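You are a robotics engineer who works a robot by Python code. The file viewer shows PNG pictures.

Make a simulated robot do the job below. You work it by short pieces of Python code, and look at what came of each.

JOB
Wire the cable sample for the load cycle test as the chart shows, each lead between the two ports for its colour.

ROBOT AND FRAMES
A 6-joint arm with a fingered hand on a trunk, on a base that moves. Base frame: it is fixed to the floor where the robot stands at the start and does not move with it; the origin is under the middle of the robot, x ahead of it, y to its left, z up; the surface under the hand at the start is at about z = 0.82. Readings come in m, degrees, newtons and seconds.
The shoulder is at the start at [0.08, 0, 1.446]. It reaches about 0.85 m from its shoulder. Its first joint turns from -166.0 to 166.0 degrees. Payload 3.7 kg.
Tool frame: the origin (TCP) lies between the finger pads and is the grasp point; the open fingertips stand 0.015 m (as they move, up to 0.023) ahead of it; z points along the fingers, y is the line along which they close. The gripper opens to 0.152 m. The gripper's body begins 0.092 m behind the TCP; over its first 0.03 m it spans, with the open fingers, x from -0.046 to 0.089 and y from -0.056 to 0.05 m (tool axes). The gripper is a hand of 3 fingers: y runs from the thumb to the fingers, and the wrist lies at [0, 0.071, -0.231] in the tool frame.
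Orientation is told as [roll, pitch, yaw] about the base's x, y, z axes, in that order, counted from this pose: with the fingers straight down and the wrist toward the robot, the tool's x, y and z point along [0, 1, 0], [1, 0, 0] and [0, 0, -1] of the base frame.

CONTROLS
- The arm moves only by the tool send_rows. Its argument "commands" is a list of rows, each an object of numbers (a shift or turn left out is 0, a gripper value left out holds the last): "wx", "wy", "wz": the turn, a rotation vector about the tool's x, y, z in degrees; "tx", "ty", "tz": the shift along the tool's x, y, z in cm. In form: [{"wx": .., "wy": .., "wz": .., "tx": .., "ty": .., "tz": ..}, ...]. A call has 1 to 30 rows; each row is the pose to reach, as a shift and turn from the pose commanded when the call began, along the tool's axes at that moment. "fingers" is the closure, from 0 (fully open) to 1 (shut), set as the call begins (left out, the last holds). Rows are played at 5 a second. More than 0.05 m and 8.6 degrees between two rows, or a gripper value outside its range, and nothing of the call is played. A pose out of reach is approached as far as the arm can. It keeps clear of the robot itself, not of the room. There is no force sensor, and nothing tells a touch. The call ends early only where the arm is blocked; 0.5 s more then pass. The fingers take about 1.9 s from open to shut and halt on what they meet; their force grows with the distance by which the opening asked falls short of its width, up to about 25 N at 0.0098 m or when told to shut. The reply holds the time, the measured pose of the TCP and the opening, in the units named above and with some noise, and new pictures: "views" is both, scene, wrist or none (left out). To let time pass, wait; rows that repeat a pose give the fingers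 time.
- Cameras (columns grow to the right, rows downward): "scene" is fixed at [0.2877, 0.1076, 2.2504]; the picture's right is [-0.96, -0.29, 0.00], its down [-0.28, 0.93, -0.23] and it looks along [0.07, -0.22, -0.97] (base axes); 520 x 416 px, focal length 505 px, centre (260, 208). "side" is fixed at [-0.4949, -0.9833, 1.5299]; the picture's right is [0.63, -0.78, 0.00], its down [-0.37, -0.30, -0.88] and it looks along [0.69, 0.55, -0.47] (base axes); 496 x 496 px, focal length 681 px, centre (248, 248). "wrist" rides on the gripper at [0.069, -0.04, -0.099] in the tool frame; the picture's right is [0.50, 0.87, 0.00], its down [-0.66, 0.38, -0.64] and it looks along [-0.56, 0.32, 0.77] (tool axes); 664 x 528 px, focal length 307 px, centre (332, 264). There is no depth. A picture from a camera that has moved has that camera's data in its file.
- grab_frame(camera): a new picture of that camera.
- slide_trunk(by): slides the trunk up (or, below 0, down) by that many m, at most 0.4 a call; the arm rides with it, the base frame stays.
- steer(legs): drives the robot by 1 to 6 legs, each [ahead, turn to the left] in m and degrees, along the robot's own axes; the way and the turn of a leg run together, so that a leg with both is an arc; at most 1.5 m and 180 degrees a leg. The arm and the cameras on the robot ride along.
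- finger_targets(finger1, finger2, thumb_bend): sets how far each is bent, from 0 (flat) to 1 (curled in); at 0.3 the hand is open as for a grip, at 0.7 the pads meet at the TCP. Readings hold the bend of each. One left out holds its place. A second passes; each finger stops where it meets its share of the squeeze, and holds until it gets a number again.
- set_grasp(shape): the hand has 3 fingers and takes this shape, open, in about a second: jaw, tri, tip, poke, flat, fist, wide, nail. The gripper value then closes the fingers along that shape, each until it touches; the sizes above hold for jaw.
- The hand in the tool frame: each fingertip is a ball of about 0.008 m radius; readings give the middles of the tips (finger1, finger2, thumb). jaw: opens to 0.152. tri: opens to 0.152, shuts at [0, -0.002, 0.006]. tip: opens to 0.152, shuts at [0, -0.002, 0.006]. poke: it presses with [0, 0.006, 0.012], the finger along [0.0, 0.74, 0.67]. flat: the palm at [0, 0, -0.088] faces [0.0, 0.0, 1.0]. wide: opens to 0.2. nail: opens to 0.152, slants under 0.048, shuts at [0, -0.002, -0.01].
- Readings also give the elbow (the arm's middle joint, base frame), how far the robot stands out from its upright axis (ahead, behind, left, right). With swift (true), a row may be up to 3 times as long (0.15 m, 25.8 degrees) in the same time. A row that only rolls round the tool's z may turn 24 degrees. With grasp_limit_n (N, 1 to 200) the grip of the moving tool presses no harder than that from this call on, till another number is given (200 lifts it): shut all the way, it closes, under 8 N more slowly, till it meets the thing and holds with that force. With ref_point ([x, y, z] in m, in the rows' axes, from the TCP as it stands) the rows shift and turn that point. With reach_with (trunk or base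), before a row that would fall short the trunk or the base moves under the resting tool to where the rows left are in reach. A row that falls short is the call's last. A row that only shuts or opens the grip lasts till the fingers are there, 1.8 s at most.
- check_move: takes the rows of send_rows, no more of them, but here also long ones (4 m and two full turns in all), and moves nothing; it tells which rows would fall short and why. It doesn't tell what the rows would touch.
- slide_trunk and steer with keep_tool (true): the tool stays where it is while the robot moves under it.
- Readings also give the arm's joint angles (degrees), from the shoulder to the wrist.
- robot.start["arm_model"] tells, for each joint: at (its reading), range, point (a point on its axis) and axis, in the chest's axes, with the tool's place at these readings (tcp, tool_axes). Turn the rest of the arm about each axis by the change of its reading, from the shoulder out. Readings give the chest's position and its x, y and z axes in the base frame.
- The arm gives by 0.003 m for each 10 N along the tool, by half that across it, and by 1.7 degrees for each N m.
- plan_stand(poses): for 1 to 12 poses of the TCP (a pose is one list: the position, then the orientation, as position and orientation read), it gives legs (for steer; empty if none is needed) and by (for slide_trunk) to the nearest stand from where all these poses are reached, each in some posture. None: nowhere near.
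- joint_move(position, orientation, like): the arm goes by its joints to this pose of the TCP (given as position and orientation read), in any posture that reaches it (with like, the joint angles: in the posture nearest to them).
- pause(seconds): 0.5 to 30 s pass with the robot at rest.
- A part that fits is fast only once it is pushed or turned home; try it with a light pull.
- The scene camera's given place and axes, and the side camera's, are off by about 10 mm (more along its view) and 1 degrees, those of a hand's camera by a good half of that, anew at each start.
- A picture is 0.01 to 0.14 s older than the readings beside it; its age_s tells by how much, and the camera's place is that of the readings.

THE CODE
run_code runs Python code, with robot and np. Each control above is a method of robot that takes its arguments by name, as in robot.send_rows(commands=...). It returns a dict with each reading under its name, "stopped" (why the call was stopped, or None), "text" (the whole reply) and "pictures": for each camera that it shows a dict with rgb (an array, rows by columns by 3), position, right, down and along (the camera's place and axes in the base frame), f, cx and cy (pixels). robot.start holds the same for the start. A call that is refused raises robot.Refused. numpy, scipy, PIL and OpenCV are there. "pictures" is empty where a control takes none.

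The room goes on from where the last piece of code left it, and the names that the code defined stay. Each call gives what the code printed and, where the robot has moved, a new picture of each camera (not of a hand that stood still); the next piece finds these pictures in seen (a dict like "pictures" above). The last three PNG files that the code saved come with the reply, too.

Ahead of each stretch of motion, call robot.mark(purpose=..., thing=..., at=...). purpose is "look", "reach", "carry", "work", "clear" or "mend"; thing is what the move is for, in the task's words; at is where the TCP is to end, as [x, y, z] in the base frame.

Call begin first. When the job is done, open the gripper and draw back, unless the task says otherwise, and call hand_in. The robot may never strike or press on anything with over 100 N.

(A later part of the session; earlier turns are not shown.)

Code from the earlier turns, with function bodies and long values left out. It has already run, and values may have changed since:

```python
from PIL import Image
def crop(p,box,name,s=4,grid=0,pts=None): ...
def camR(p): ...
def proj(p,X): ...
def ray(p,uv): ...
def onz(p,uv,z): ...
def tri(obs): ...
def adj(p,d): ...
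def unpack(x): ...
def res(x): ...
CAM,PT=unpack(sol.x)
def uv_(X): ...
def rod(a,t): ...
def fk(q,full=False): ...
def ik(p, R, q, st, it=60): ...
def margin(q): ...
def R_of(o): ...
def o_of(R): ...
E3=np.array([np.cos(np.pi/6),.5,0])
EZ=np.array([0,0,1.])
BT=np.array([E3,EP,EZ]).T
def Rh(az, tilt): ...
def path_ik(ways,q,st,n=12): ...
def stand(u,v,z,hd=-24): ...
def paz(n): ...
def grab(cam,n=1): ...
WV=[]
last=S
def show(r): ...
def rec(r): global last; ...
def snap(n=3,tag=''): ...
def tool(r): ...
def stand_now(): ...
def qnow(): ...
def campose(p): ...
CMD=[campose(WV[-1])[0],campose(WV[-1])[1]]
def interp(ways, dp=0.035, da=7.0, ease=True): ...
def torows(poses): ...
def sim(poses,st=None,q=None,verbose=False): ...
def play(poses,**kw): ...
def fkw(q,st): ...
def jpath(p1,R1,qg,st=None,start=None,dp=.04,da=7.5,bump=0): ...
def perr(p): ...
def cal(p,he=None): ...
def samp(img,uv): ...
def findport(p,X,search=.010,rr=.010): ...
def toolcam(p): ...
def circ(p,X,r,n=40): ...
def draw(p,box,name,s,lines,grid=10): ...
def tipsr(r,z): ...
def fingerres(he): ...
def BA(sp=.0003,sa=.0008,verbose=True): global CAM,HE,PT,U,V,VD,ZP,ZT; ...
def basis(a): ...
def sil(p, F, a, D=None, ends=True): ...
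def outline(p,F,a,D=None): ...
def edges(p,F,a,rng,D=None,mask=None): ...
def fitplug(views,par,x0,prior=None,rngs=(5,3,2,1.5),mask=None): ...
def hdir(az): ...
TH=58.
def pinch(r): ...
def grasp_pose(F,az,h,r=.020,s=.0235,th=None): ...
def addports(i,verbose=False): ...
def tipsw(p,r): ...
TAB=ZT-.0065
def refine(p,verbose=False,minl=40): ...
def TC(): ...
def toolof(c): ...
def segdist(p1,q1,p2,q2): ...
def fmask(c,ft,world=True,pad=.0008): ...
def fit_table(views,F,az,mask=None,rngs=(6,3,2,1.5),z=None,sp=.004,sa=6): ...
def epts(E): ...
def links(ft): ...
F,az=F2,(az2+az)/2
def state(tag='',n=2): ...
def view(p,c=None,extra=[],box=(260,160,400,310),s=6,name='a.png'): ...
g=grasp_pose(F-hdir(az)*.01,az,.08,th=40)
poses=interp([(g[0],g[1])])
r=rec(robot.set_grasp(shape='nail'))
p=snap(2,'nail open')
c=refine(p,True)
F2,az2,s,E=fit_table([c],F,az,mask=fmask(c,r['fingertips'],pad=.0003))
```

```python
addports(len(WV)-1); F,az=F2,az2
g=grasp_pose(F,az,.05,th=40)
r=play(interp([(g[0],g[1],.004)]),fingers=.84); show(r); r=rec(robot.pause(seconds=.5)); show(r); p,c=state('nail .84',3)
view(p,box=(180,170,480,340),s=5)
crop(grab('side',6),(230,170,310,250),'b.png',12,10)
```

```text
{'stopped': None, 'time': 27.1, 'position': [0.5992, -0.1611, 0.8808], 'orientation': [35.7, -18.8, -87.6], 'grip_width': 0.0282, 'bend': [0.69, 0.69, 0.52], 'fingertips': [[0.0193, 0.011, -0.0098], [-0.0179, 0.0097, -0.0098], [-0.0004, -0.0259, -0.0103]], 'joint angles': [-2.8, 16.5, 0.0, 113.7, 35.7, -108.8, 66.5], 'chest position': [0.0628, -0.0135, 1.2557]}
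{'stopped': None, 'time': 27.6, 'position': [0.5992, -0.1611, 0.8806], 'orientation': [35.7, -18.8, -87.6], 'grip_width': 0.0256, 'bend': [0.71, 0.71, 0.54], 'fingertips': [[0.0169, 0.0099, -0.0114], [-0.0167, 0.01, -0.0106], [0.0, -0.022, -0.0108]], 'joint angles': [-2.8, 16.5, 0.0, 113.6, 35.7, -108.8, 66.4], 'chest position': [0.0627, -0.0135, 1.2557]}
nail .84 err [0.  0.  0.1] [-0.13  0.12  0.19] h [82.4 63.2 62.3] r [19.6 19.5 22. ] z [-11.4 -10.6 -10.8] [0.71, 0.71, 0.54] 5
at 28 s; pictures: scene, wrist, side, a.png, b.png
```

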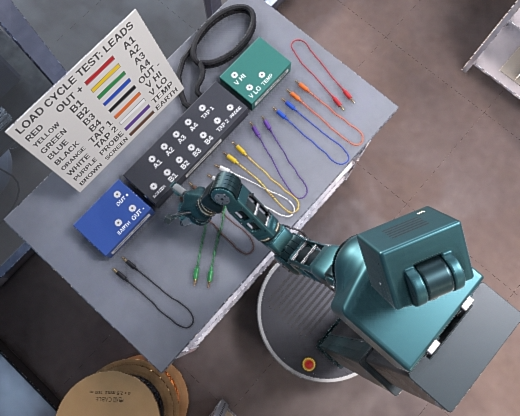

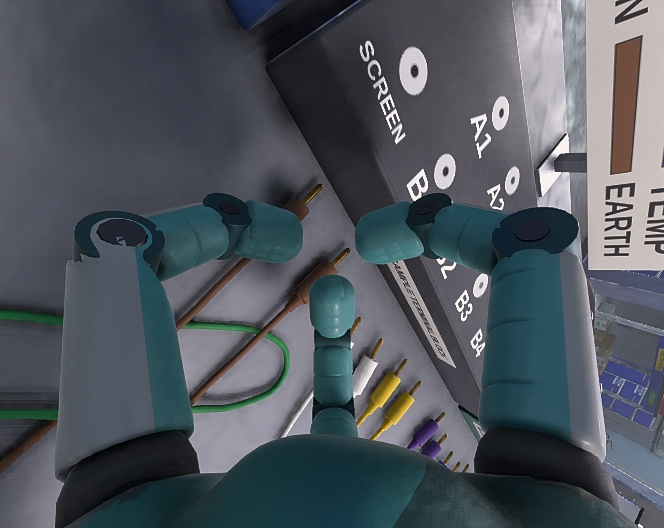

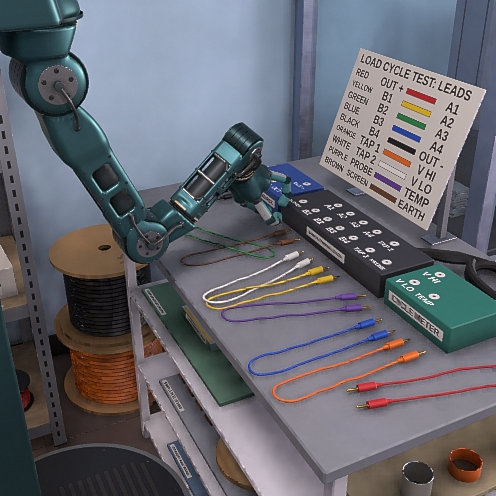

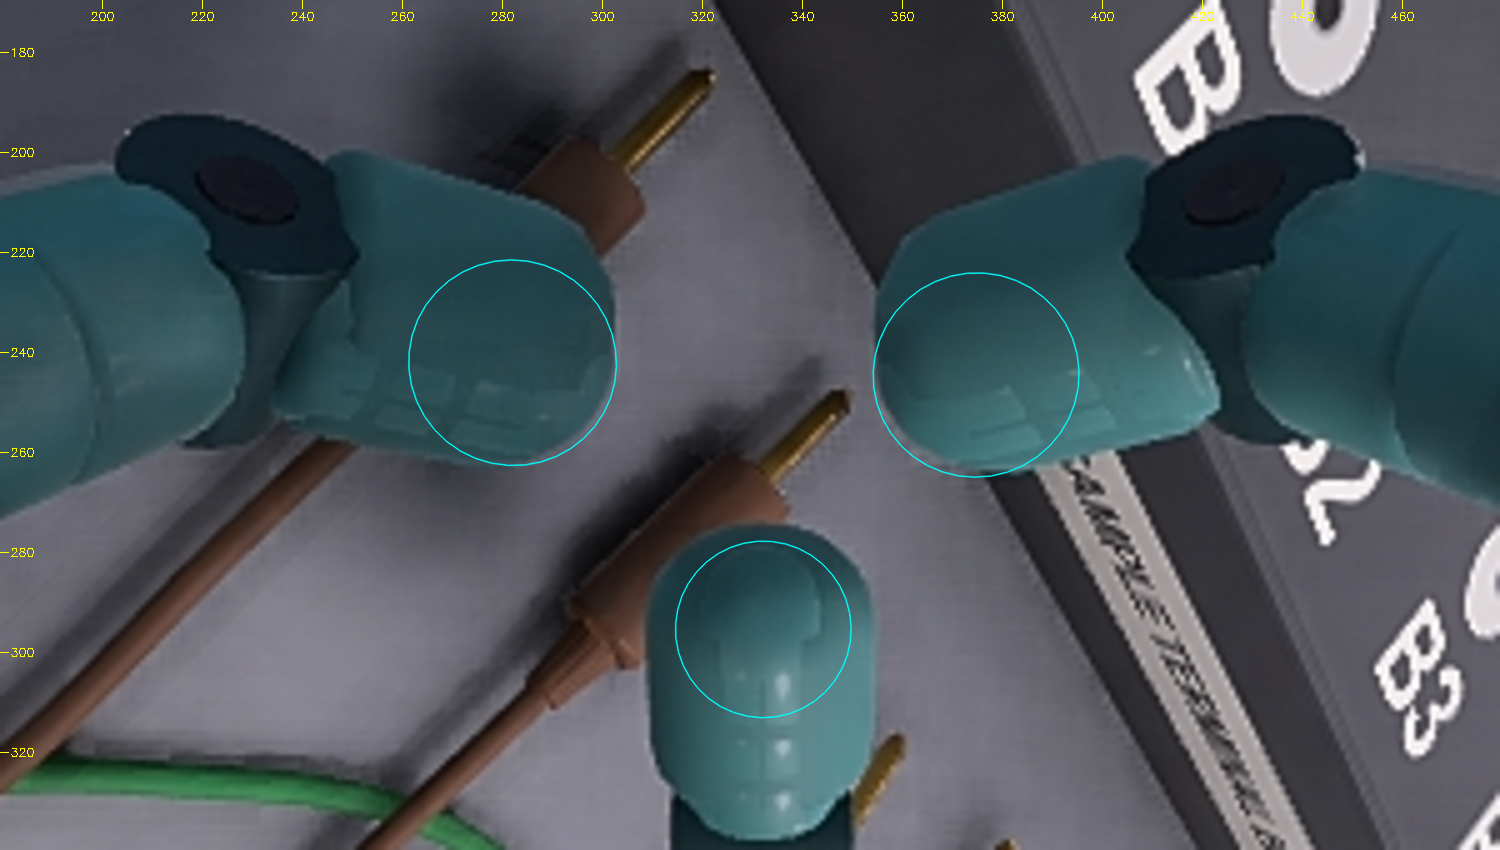

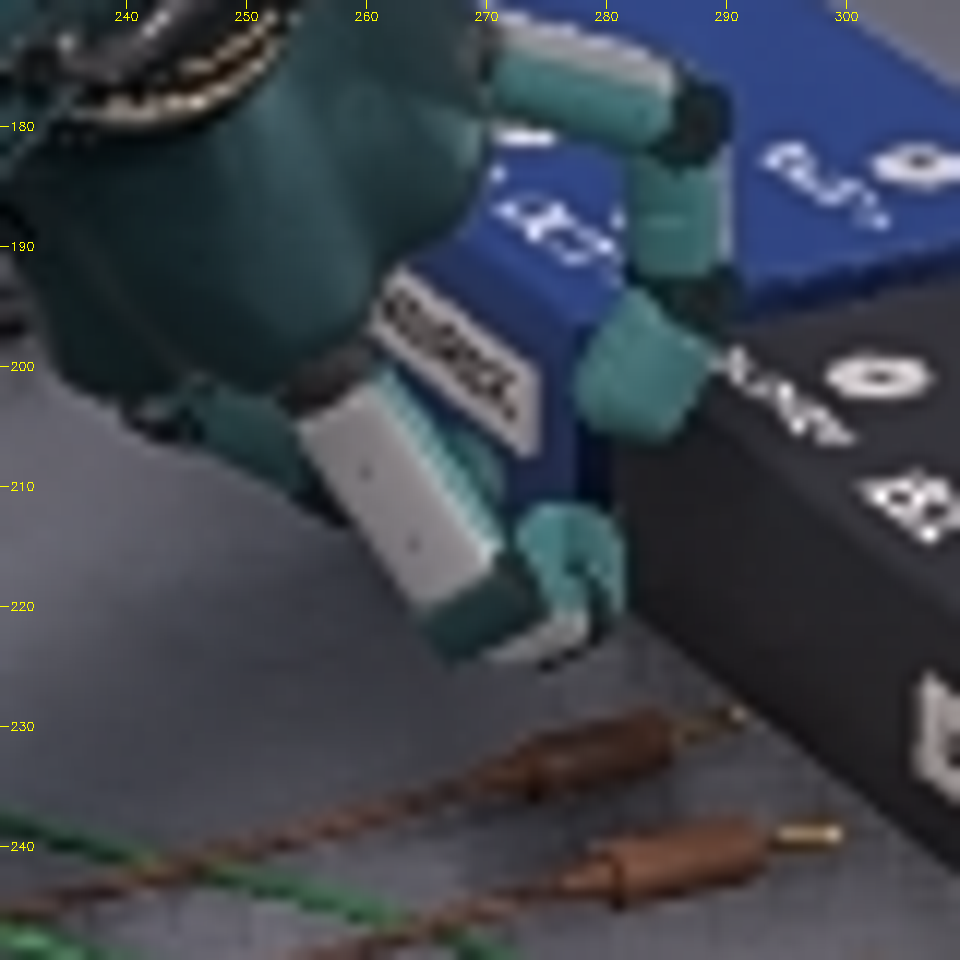

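```python
def grasp_pose(F,az,h,r=.020,s=.0235,th=None,z=.006):
    R=Rh(az,th or TH); P=np.array(F)-hdir(az)*s; P[2]=TAB+h; return P-R@(-.5*r*E3+z*EZ),R
g=grasp_pose(F,az,.0105,r=.0205,s=.024,th=35,z=-.0108)
robot.mark(purpose='mend',thing='brown lead, first plug',at=[float(x) for x in g[0]])
poses=interp([(g[0]+[0,0,.012],g[1],.014),(g[0],g[1],.006)]); sim(poses,verbose=True)
r=play(poses); p,c=state('nail down',2)
view(p,extra=outline(c,F,hdir(az)),box=(200,140,460,340),s=5)
crop(grab('side',6),(230,180,310,260),'b.png',12,10)
```

```text
[[  -3.    16.7  111.5   35.6 -107.9   66.3    0.     7.1]
 [  -3.    17.1  108.9   35.4 -107.2   65.7    0.     7.8]
 [  -3.    17.5  106.3   35.3 -106.4   65.1    0.     8.6]
 [  -3.    18.   103.5   35.2 -105.6   64.6    0.     9.4]
 [  -3.    17.6  102.7   35.  -104.6   63.8    0.    10.4]
 [  -3.    17.2  101.9   34.8 -103.7   63.1    0.    11.3]]
nail down err [-0.1  0.5  1. ] [-0.04  0.03  0.17] h [28.7 11.8 10.1] r [20.4 19.5 20.2] z [-10.3 -10.6  -9.4] [0.7, 0.7, 0.56] 7
at 30 s; pictures: scene, wrist, side, a.png, b.png
```

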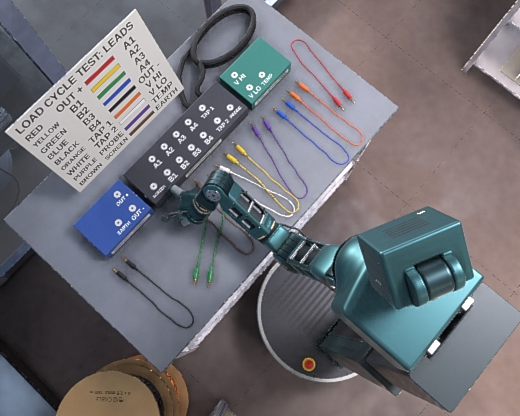

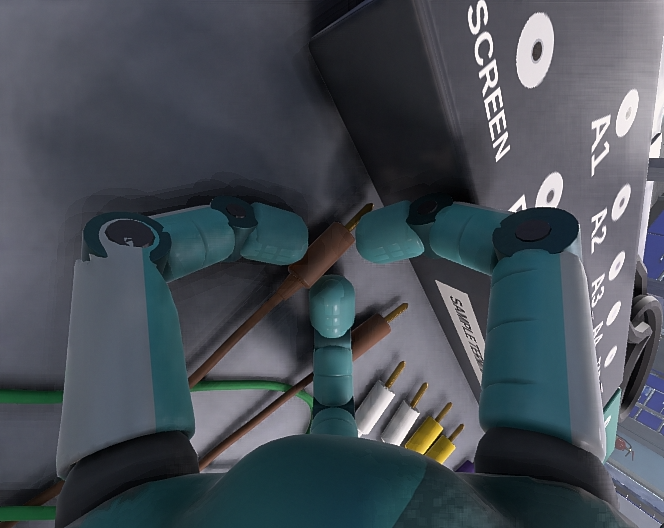

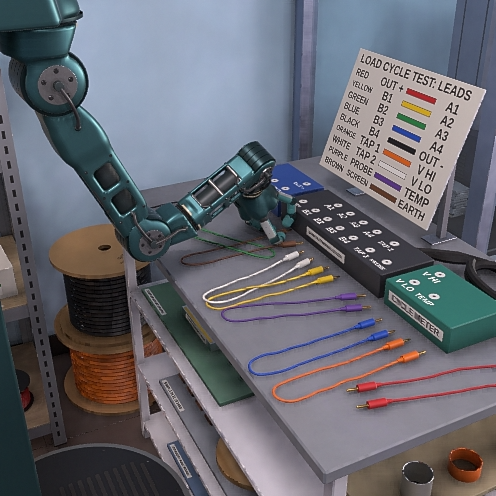

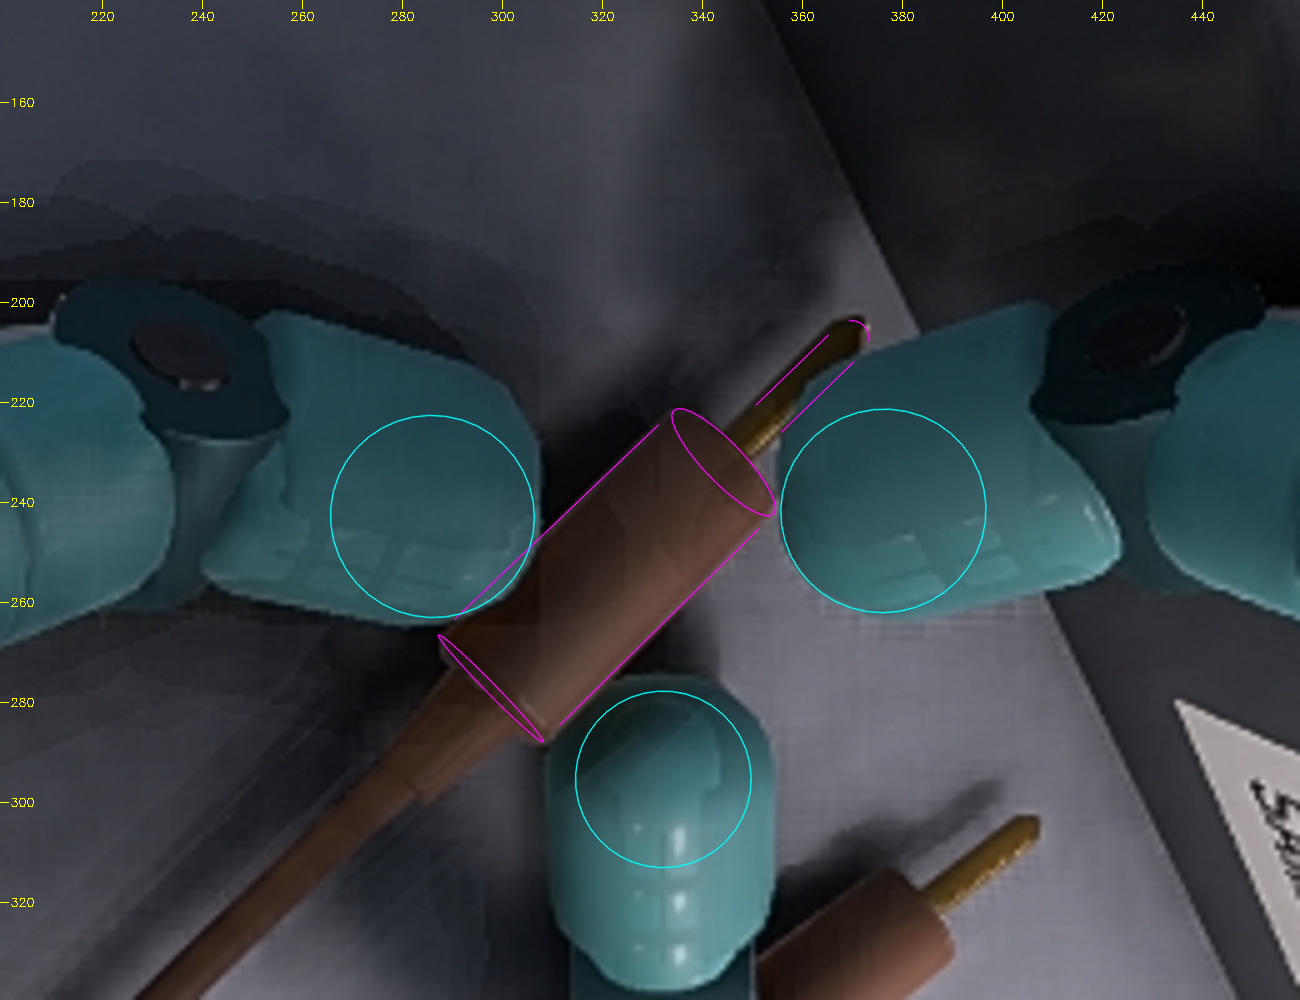

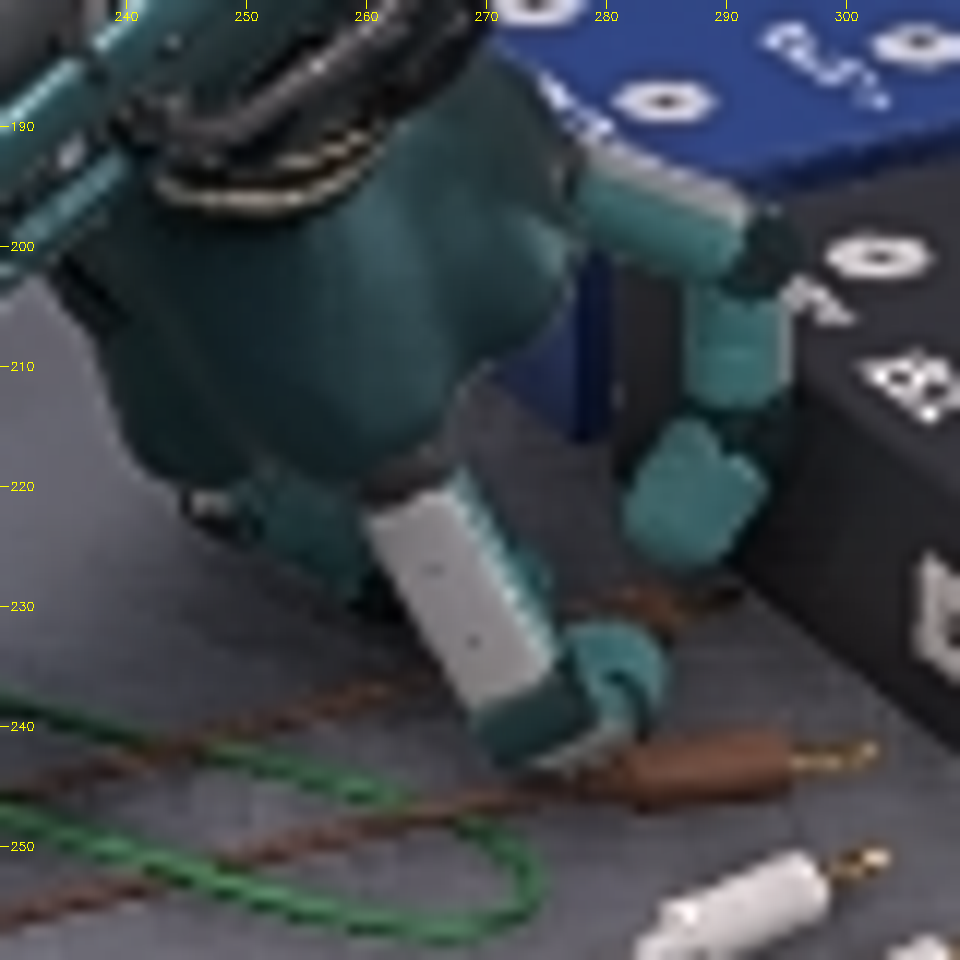

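```python
r=play([(CMD[0]+[0,0,-.0015],CMD[1])],fingers=1.0,grasp_limit_n=5); show(r)
r=rec(robot.pause(seconds=.6)); p,c=state('nail shut',1)
view(p,extra=outline(c,F,hdir(az)),box=(240,160,420,320),s=6)
crop(grab('side',3),(230,180,310,260),'b.png',12,10)
```

```text
{'stopped': None, 'time': 30.5, 'position': [0.6095, -0.1649, 0.8274], 'orientation': [31.0, -16.8, -86.2], 'grip_width': 0.0126, 'bend': [0.72, 0.72, 0.6], 'fingertips': [[0.0129, 0.0069, -0.0105], [-0.0122, 0.0066, -0.0102], [-0.0001, -0.0139, -0.0085]], 'joint angles': [-2.9, 17.3, 0.0, 101.6, 34.6, -103.7, 62.8], 'chest position': [0.0622, -0.0135, 1.2557]}
nail shut err [-0.2 -0.1  1.4] [-0.22 -0.04  0.15] h [21.1 10.4 10.3] r [ 8.3 14.5 13.9] z [-10.9  -9.   -8.5] [0.75, 0.72, 0.6] 8
at 31 s; pictures: scene, wrist, side, a.png, b.png
```

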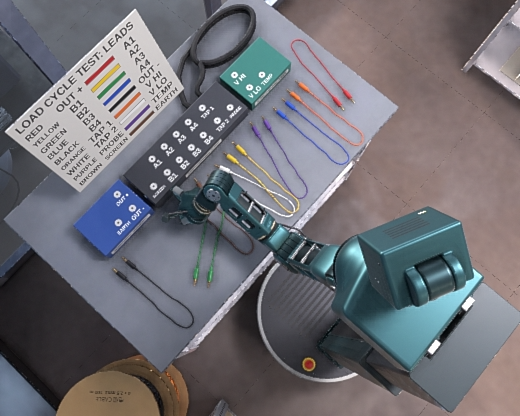

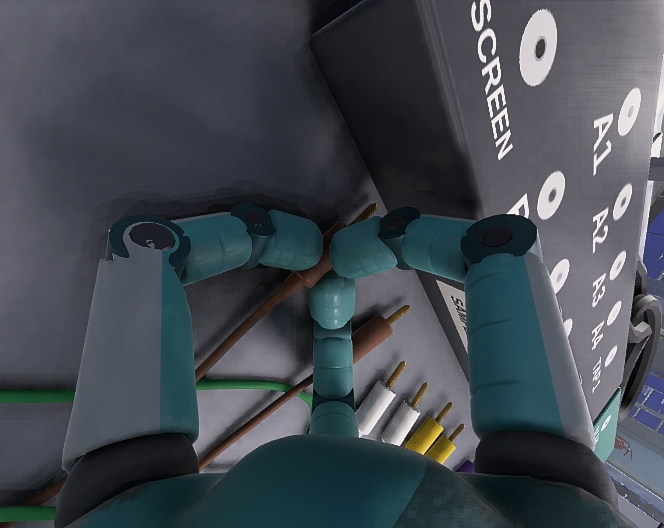

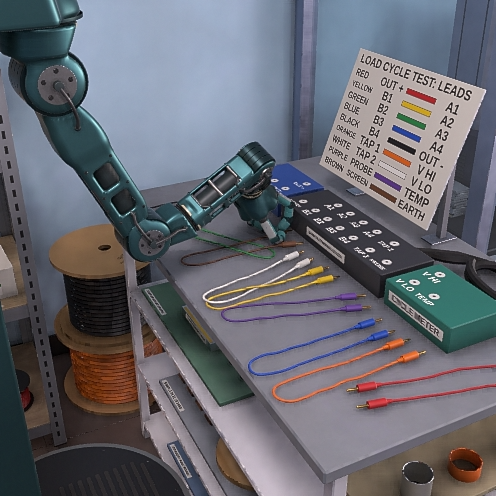

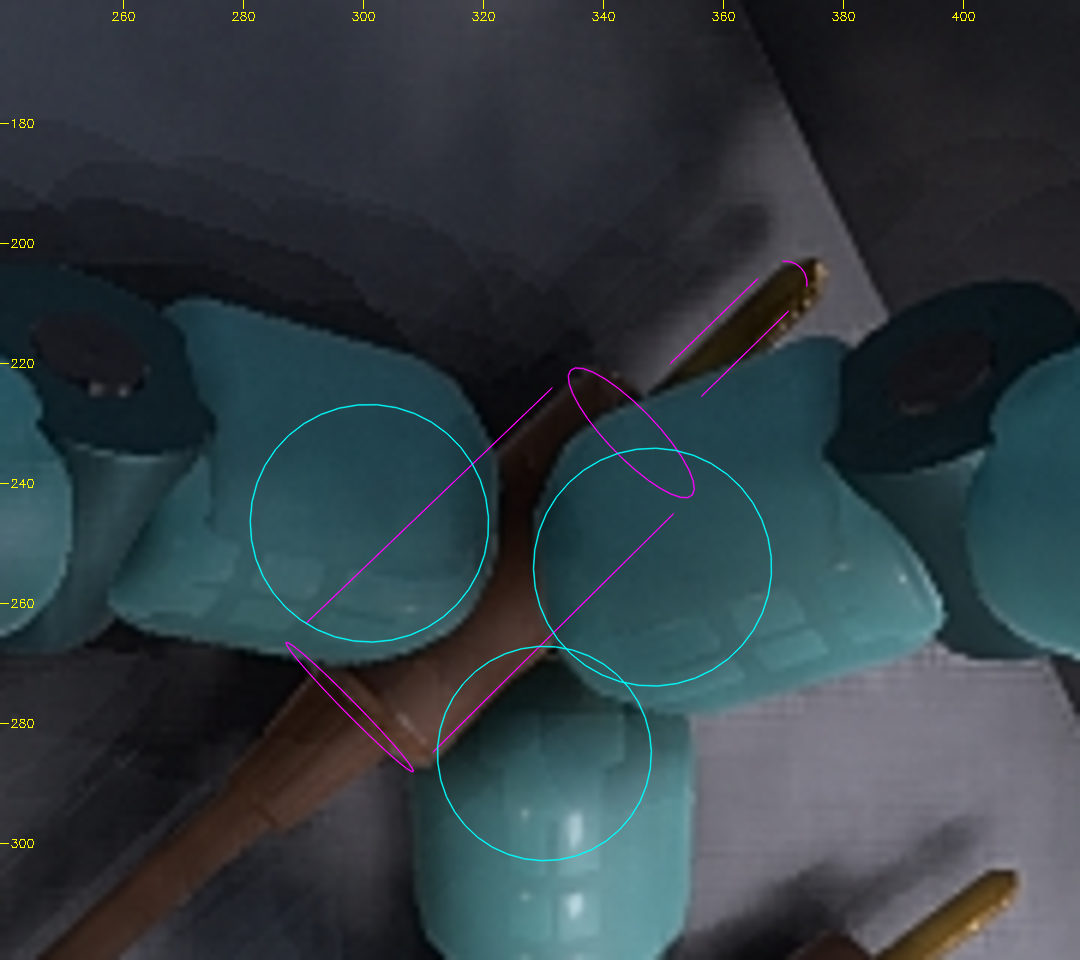

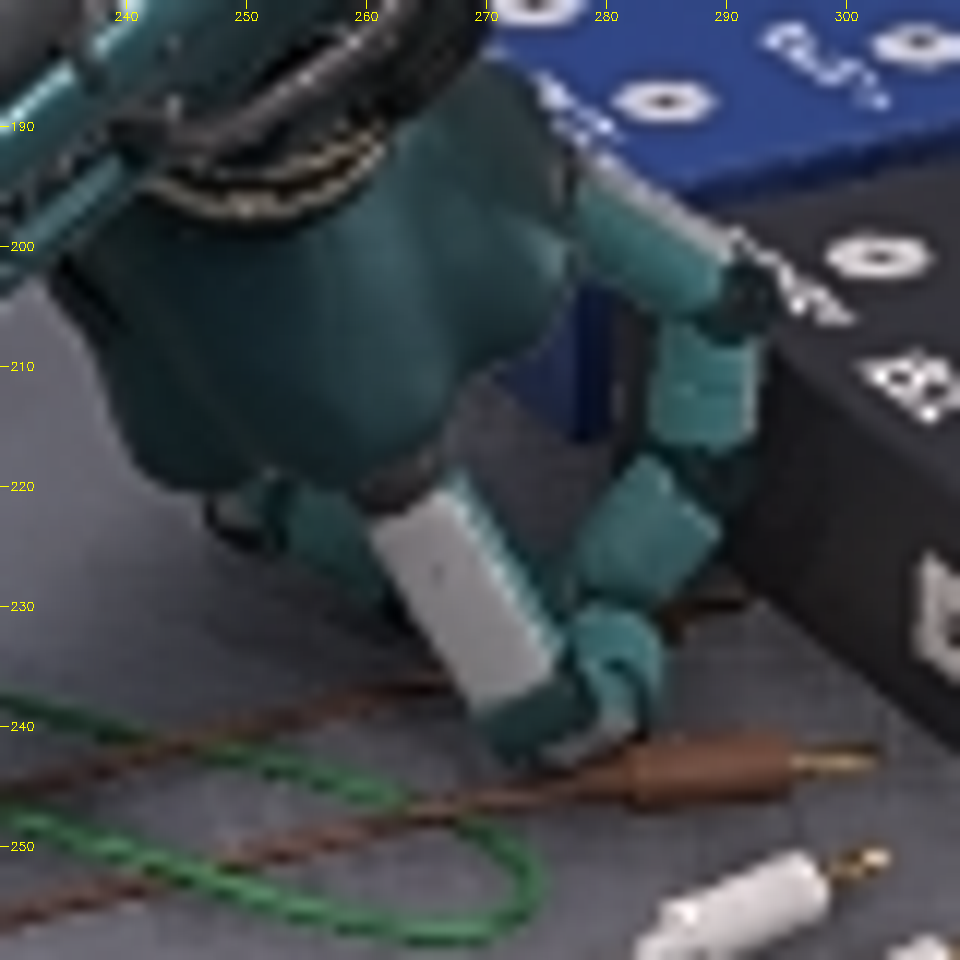

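```python
def burst(n,box=(250,170,410,320),s=3,name='a.png'):
    ims=[];P=[]
    for i in range(n):
        p=grab('wrist',1); P.append(p); ims.append(crop(p,box,None,s,20))
    while len(ims)%3: ims.append(ims[-1]*0)
    Image.fromarray(np.vstack([np.hstack(ims[i:i+3]) for i in range(0,len(ims),3)])).save(name); return P
robot.mark(purpose='carry',thing='brown lead, first plug',at=[float(x) for x in PT['EARTH']+[0,0,.025]])
b0=grab('wrist',1)
r=play(interp([(CMD[0]+[0,0,.016],CMD[1],.008)]),views='wrist'); show(r)
ims=[crop(q,(250,170,410,320),None,4,20) for q in (b0,r['pictures']['wrist'])]; Image.fromarray(np.hstack(ims)).save('b.png')
P=burst(6)
r=rec(robot.pause(seconds=.5)); show(r)
crop(grab('side',3),(230,180,310,260),'c.png',12,10)
```

```text
{'stopped': None, 'time': 32.3, 'position': [0.609, -0.1644, 0.8416], 'orientation': [31.1, -16.6, -86.3], 'grip_width': 0.0098, 'bend': [0.74, 0.72, 0.6], 'fingertips': [[0.0093, 0.005, -0.0105], [-0.0125, 0.0067, -0.0096], [0.0003, -0.0134, -0.0103]], 'joint angles': [-2.8, 18.2, 0.0, 103.5, 35.2, -105.9, 64.4], 'chest position': [0.062, -0.0134, 1.2563]}
{'stopped': None, 'time': 33.4, 'position': [0.609, -0.1645, 0.8414], 'orientation': [31.1, -16.6, -86.3], 'grip_width': 0.0098, 'bend': [0.74, 0.72, 0.6], 'fingertips': [[0.0093, 0.005, -0.0105], [-0.0125, 0.0067, -0.0096], [0.0003, -0.0134, -0.0103]], 'joint angles': [-2.8, 18.2, 0.0, 103.5, 35.2, -105.9, 64.4], 'chest position': [0.0621, -0.0134, 1.2563]}
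at 33 s; pictures: scene, wrist, side, b.png, a.png, c.png
```

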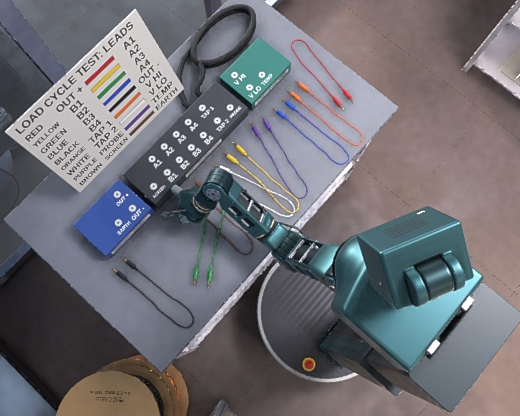

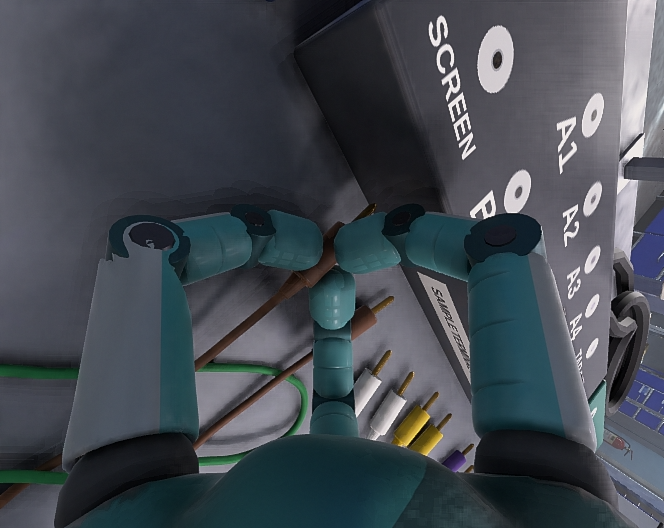

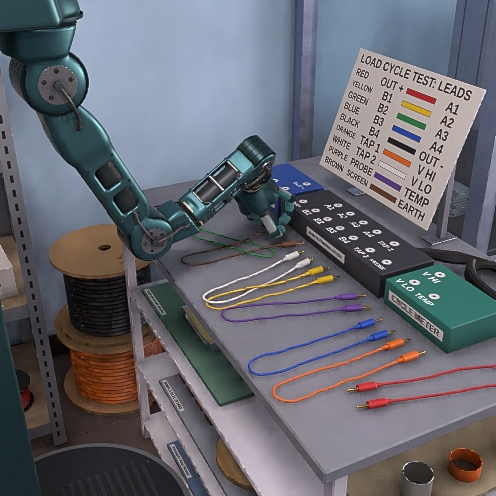

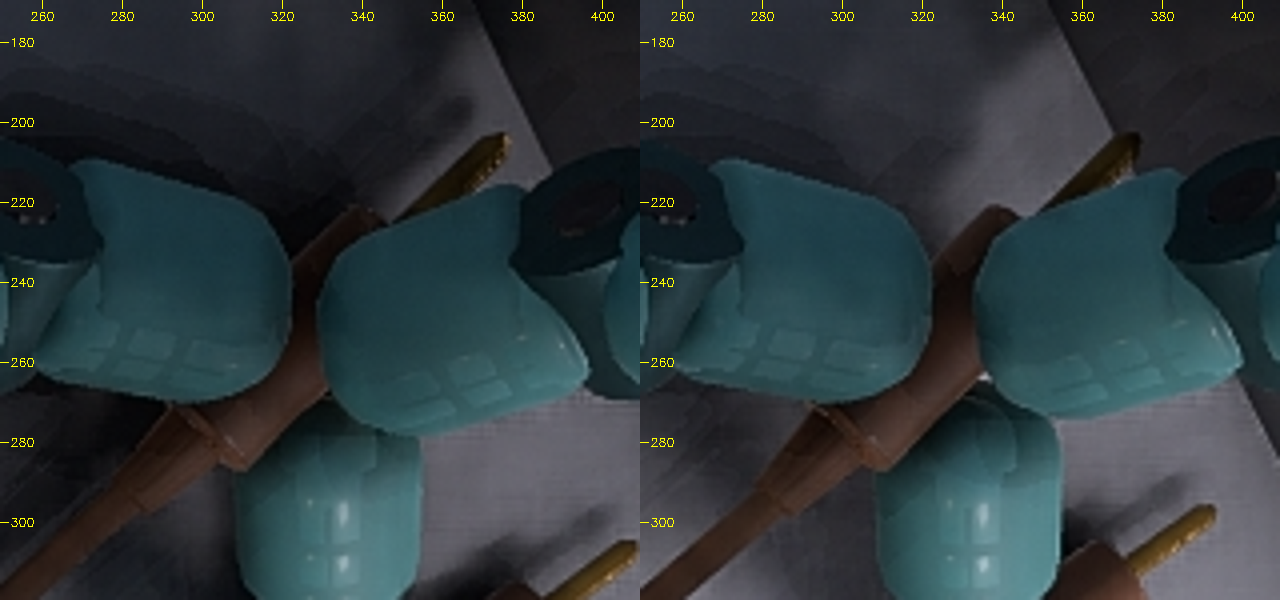

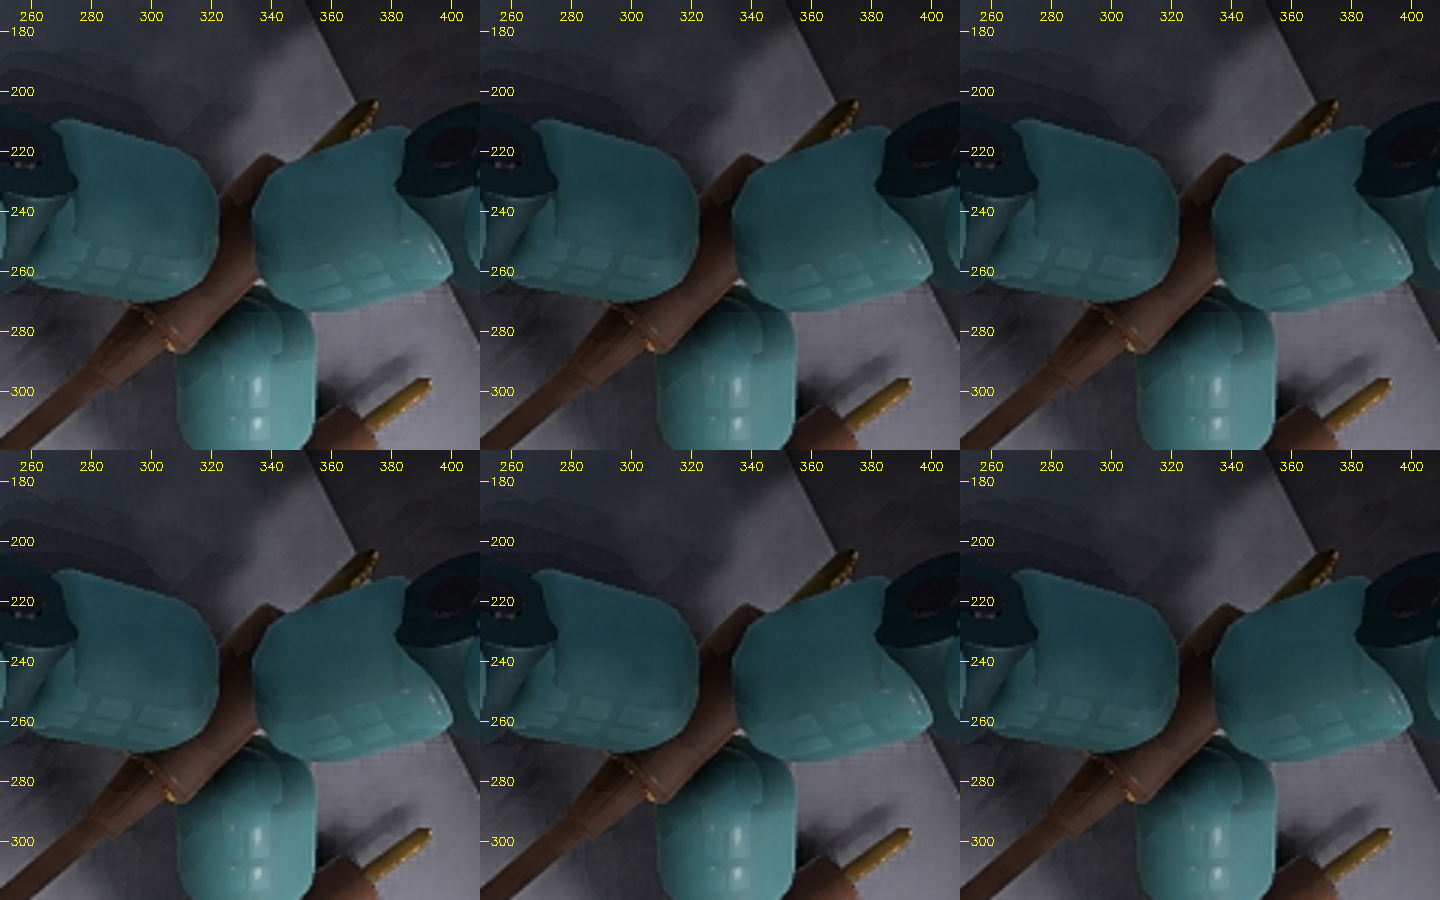

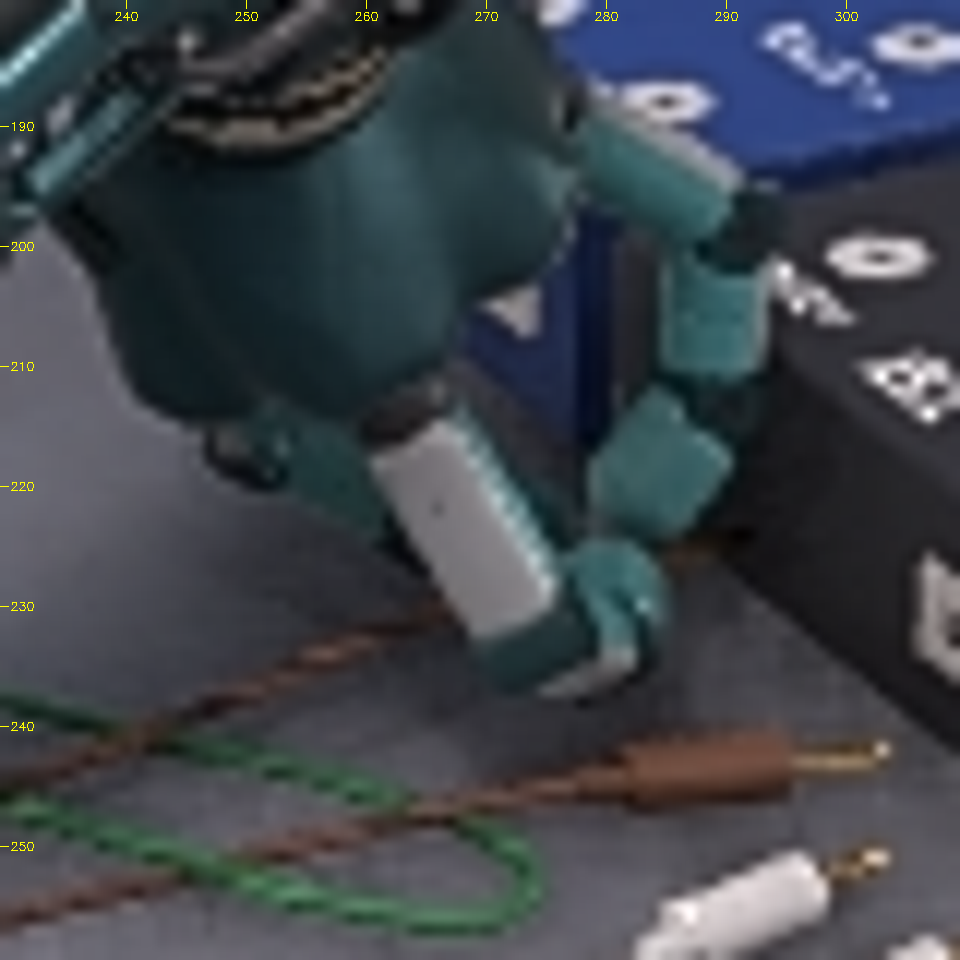

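```python
robot.mark(purpose='mend',thing='brown lead, first plug',at=[float(x) for x in grasp_pose(F,az,.009)[0]])
r=play(interp([(CMD[0]+[0,0,-.0135],CMD[1],.007)]))
g=grasp_pose(F-hdir(az)*.012,az,.075,th=60)
poses=[(CMD[0].copy(),CMD[1])]+interp([(CMD[0]+[0,0,.02]-hdir(az)*.006,CMD[1],.012),(g[0],g[1])]); print(sim(poses)[:,-1].min())
r=play(poses,fingers=.86)
r=rec(robot.set_grasp(shape='jaw')); p=snap(2,'jaw open')
c=refine(p,True); F2,az2,s,E=fit_table([c],F,az,mask=fmask(c,r['fingertips'],pad=.0003)); print(F2,az2,len(E[0]))
draw(p,(150,100,450,400),'a.png',3,outline(c,F2,hdir(az2)),50)
```

```text
7.597188180694388
refine ['SCREEN', 'B1', 'B2', 'B3', 'B4', 'TAP2', 'PROBE', 'A1', 'A2', 'A3', 'A4', 'TAP1', 'VHI', 'VLO'] [-0.49 -0.14  0.36 -0.67 -0.54 -0.21] res 0.19
[ 0.6186 -0.1695  0.827 ] -21.999240336208487 75
at 38 s; pictures: scene, wrist, side, a.png
```

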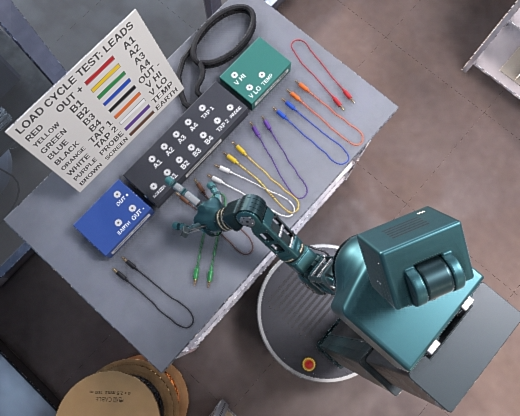

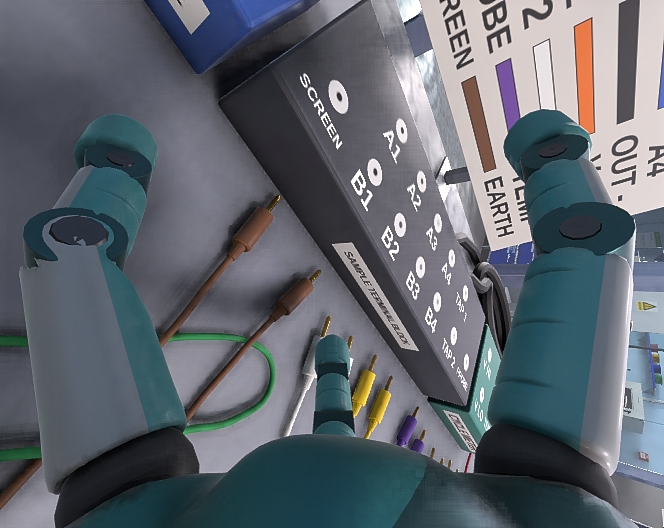

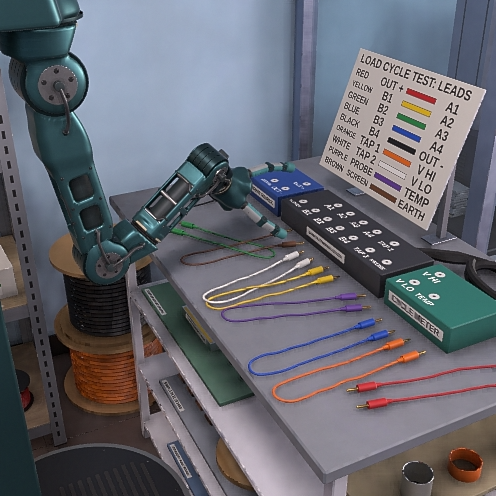

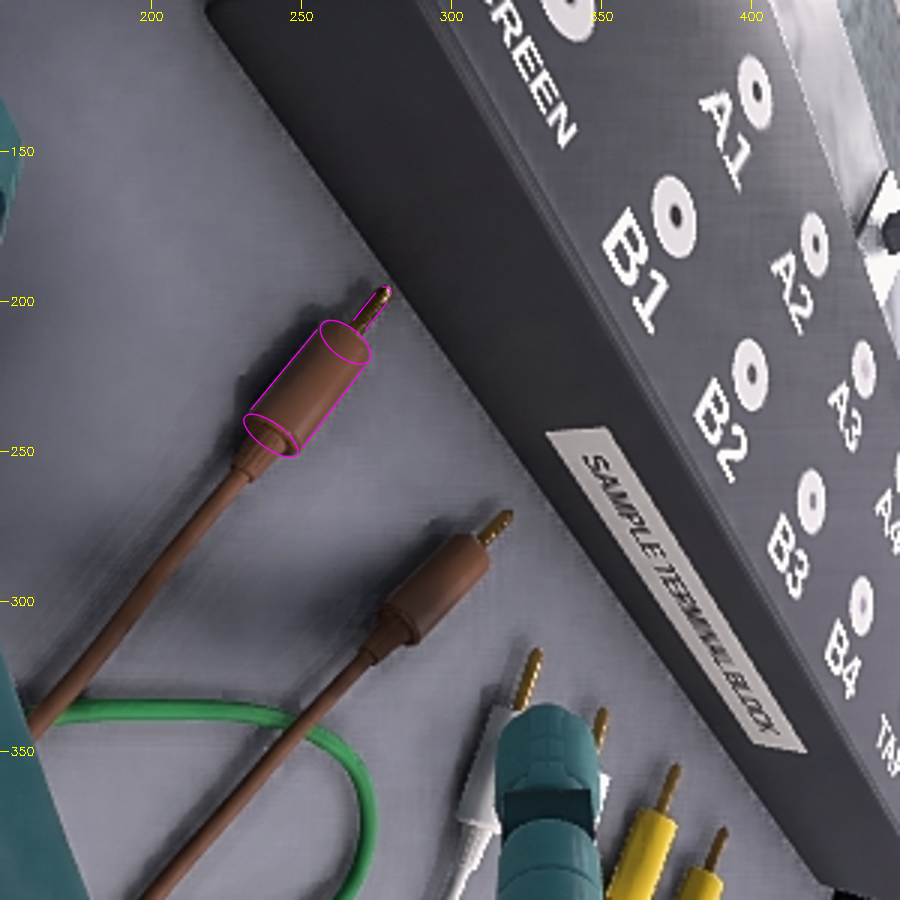

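```python
addports(len(WV)-1); F,az=F2,az2; TH=60.
g=grasp_pose(F,az,.0075,r=.0195,s=.0235)
robot.mark(purpose='reach',thing='brown lead, first plug',at=[float(x) for x in g[0]])
poses=interp([(g[0]+[0,0,.028],g[1],.0052),(g[0],g[1],.007)]); print(len(poses),sim(poses)[:,-1].min())
r=play(poses,fingers=.85,grasp_limit_n=200); p,c=state('down',1)
im1=view(p,extra=outline(c,F,hdir(az)),s=5,name=None)
r=play([(CMD[0]+[0,0,-.001],CMD[1])],fingers=1.0,grasp_limit_n=5); show(r)
r=rec(robot.pause(seconds=.6)); p,c=state('shut',1)
im2=view(p,extra=outline(c,F,hdir(az)),s=5,name=None); Image.fromarray(np.hstack([im1,im2])).save('a.png')
```

```text
13 21.571525871752854
down err [0.2 0.7 1.5] [-0.07 -0.26  0.04] h [34.4  9.3  9.6] r [19.2 18.5 18.8] z [5.4 5.4 4.7] [0.64, 0.65, 0.64] 4
{'stopped': None, 'time': 42.0, 'position': [0.5971, -0.1597, 0.8393], 'orientation': [56.3, -25.7, -96.0], 'grip_width': 0.0129, 'bend': [0.67, 0.66, 0.66], 'fingertips': [[0.0121, 0.006, 0.0061], [-0.0128, 0.0083, 0.0057], [0.0004, -0.0156, 0.0061]], 'joint angles': [-3.1, -0.2, 0.0, 113.2, 33.9, -77.5, 45.7], 'chest position': [0.0616, -0.0134, 1.2563]}
shut err [-0.   0.1  1.3] [-0.16 -0.22  0.07] h [21.6  9.   9.7] r [ 6.3 16.3 15.6] z [6.1 4.6 6.1] [0.71, 0.66, 0.66] 9
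at 43 s; pictures: scene, wrist, side, a.png
```

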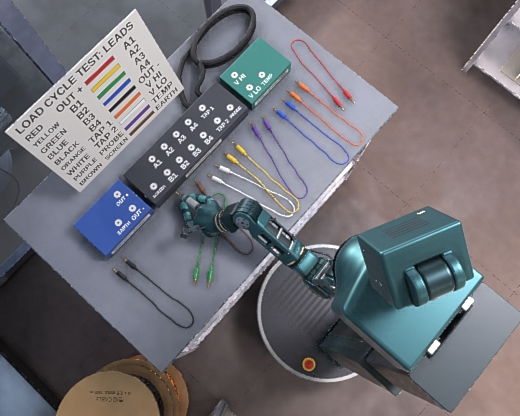

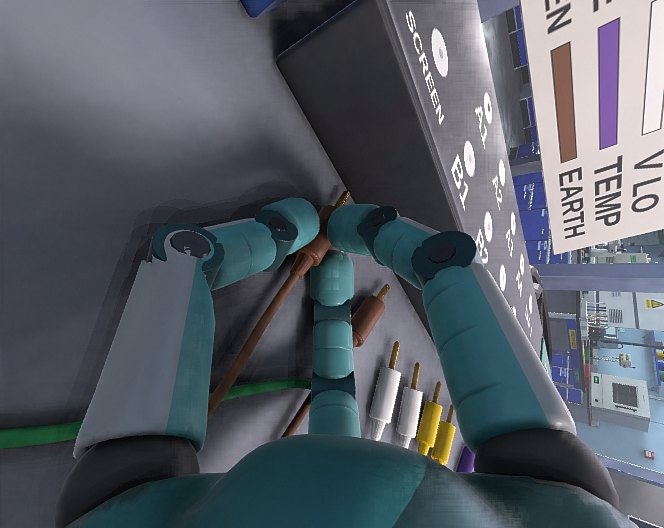

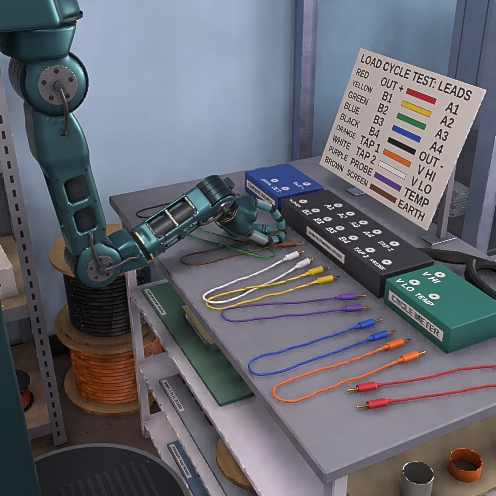

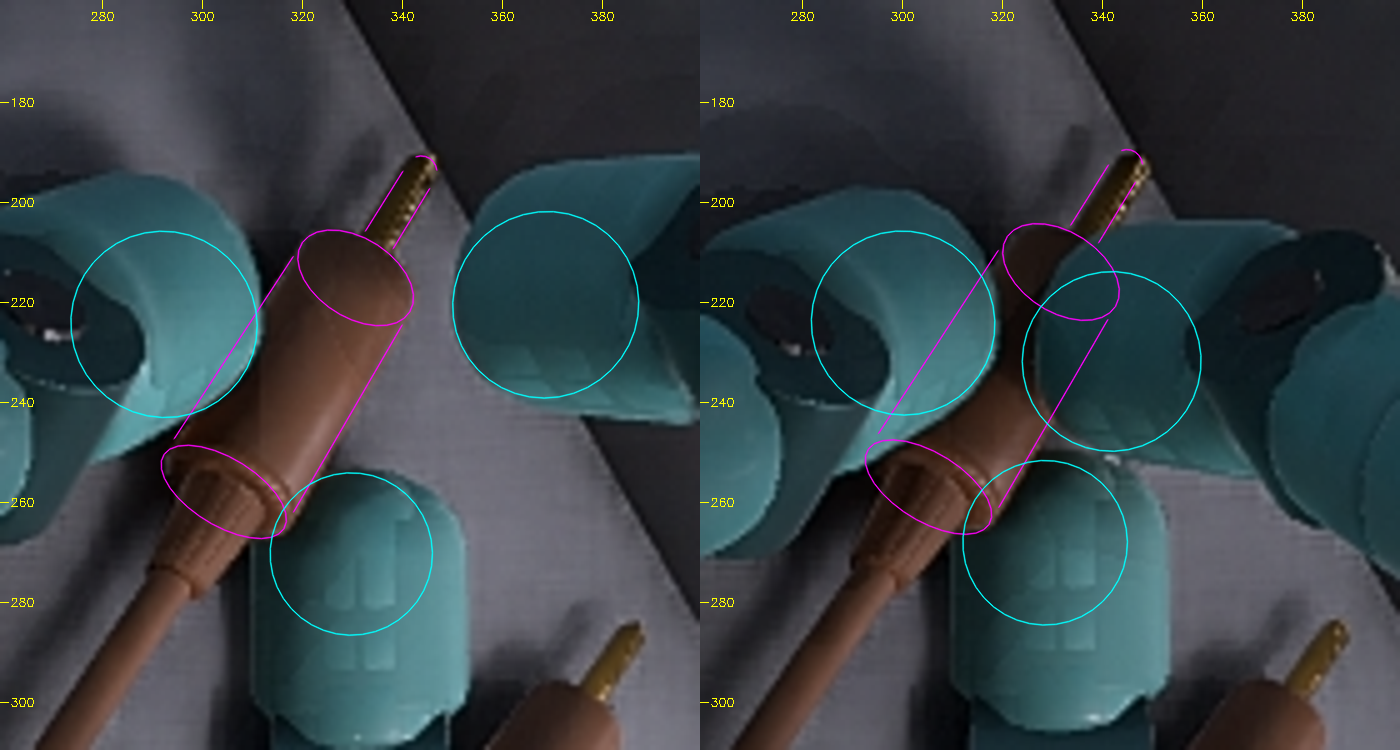

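```python
a,R=toolof(c); Ft=R.T@(F-a); at=R.T@hdir(az); print('tool frame',Ft@BT,at@BT)
robot.mark(purpose='carry',thing='brown lead, first plug',at=[float(x) for x in PT['EARTH']+[0,0,.025]])
b0=p
r=play(interp([(CMD[0]+[0,0,.024],CMD[1],.008)]),views='wrist'); show(r)
b1=r['pictures']['wrist']
p,c=state('lift',1)
ims=[draw(q,(260,170,400,310),None,4,outline(TC(),Ft,at),20) for q in (b0,b1,p)]; Image.fromarray(np.hstack(ims)).save('a.png')
```

```text
tool frame [0.0008 0.0001 0.027 ] [0.496  0.0012 0.8683]
{'stopped': None, 'time': 43.7, 'position': [0.5974, -0.1606, 0.8606], 'orientation': [56.3, -25.7, -95.9], 'grip_width': 0.0012, 'bend': [0.71, 0.68, 0.69], 'fingertips': [[0.0042, 0.0017, 0.0062], [-0.0113, 0.0063, 0.0061], [0.0003, -0.0107, 0.0067]], 'joint angles': [-2.9, 1.0, 0.0, 116.9, 33.6, -81.8, 48.5], 'chest position': [0.0621, -0.0134, 1.2563]}
lift err [-0.2 -0.2 -1.5] [-0.05 -0.04  0.04] h [41.2 31.6 32.7] r [ 4.5 12.9 10.7] z [6.2 6.1 6.7] [0.71, 0.68, 0.69] 7
at 44 s; pictures: scene, wrist, side, a.png
```

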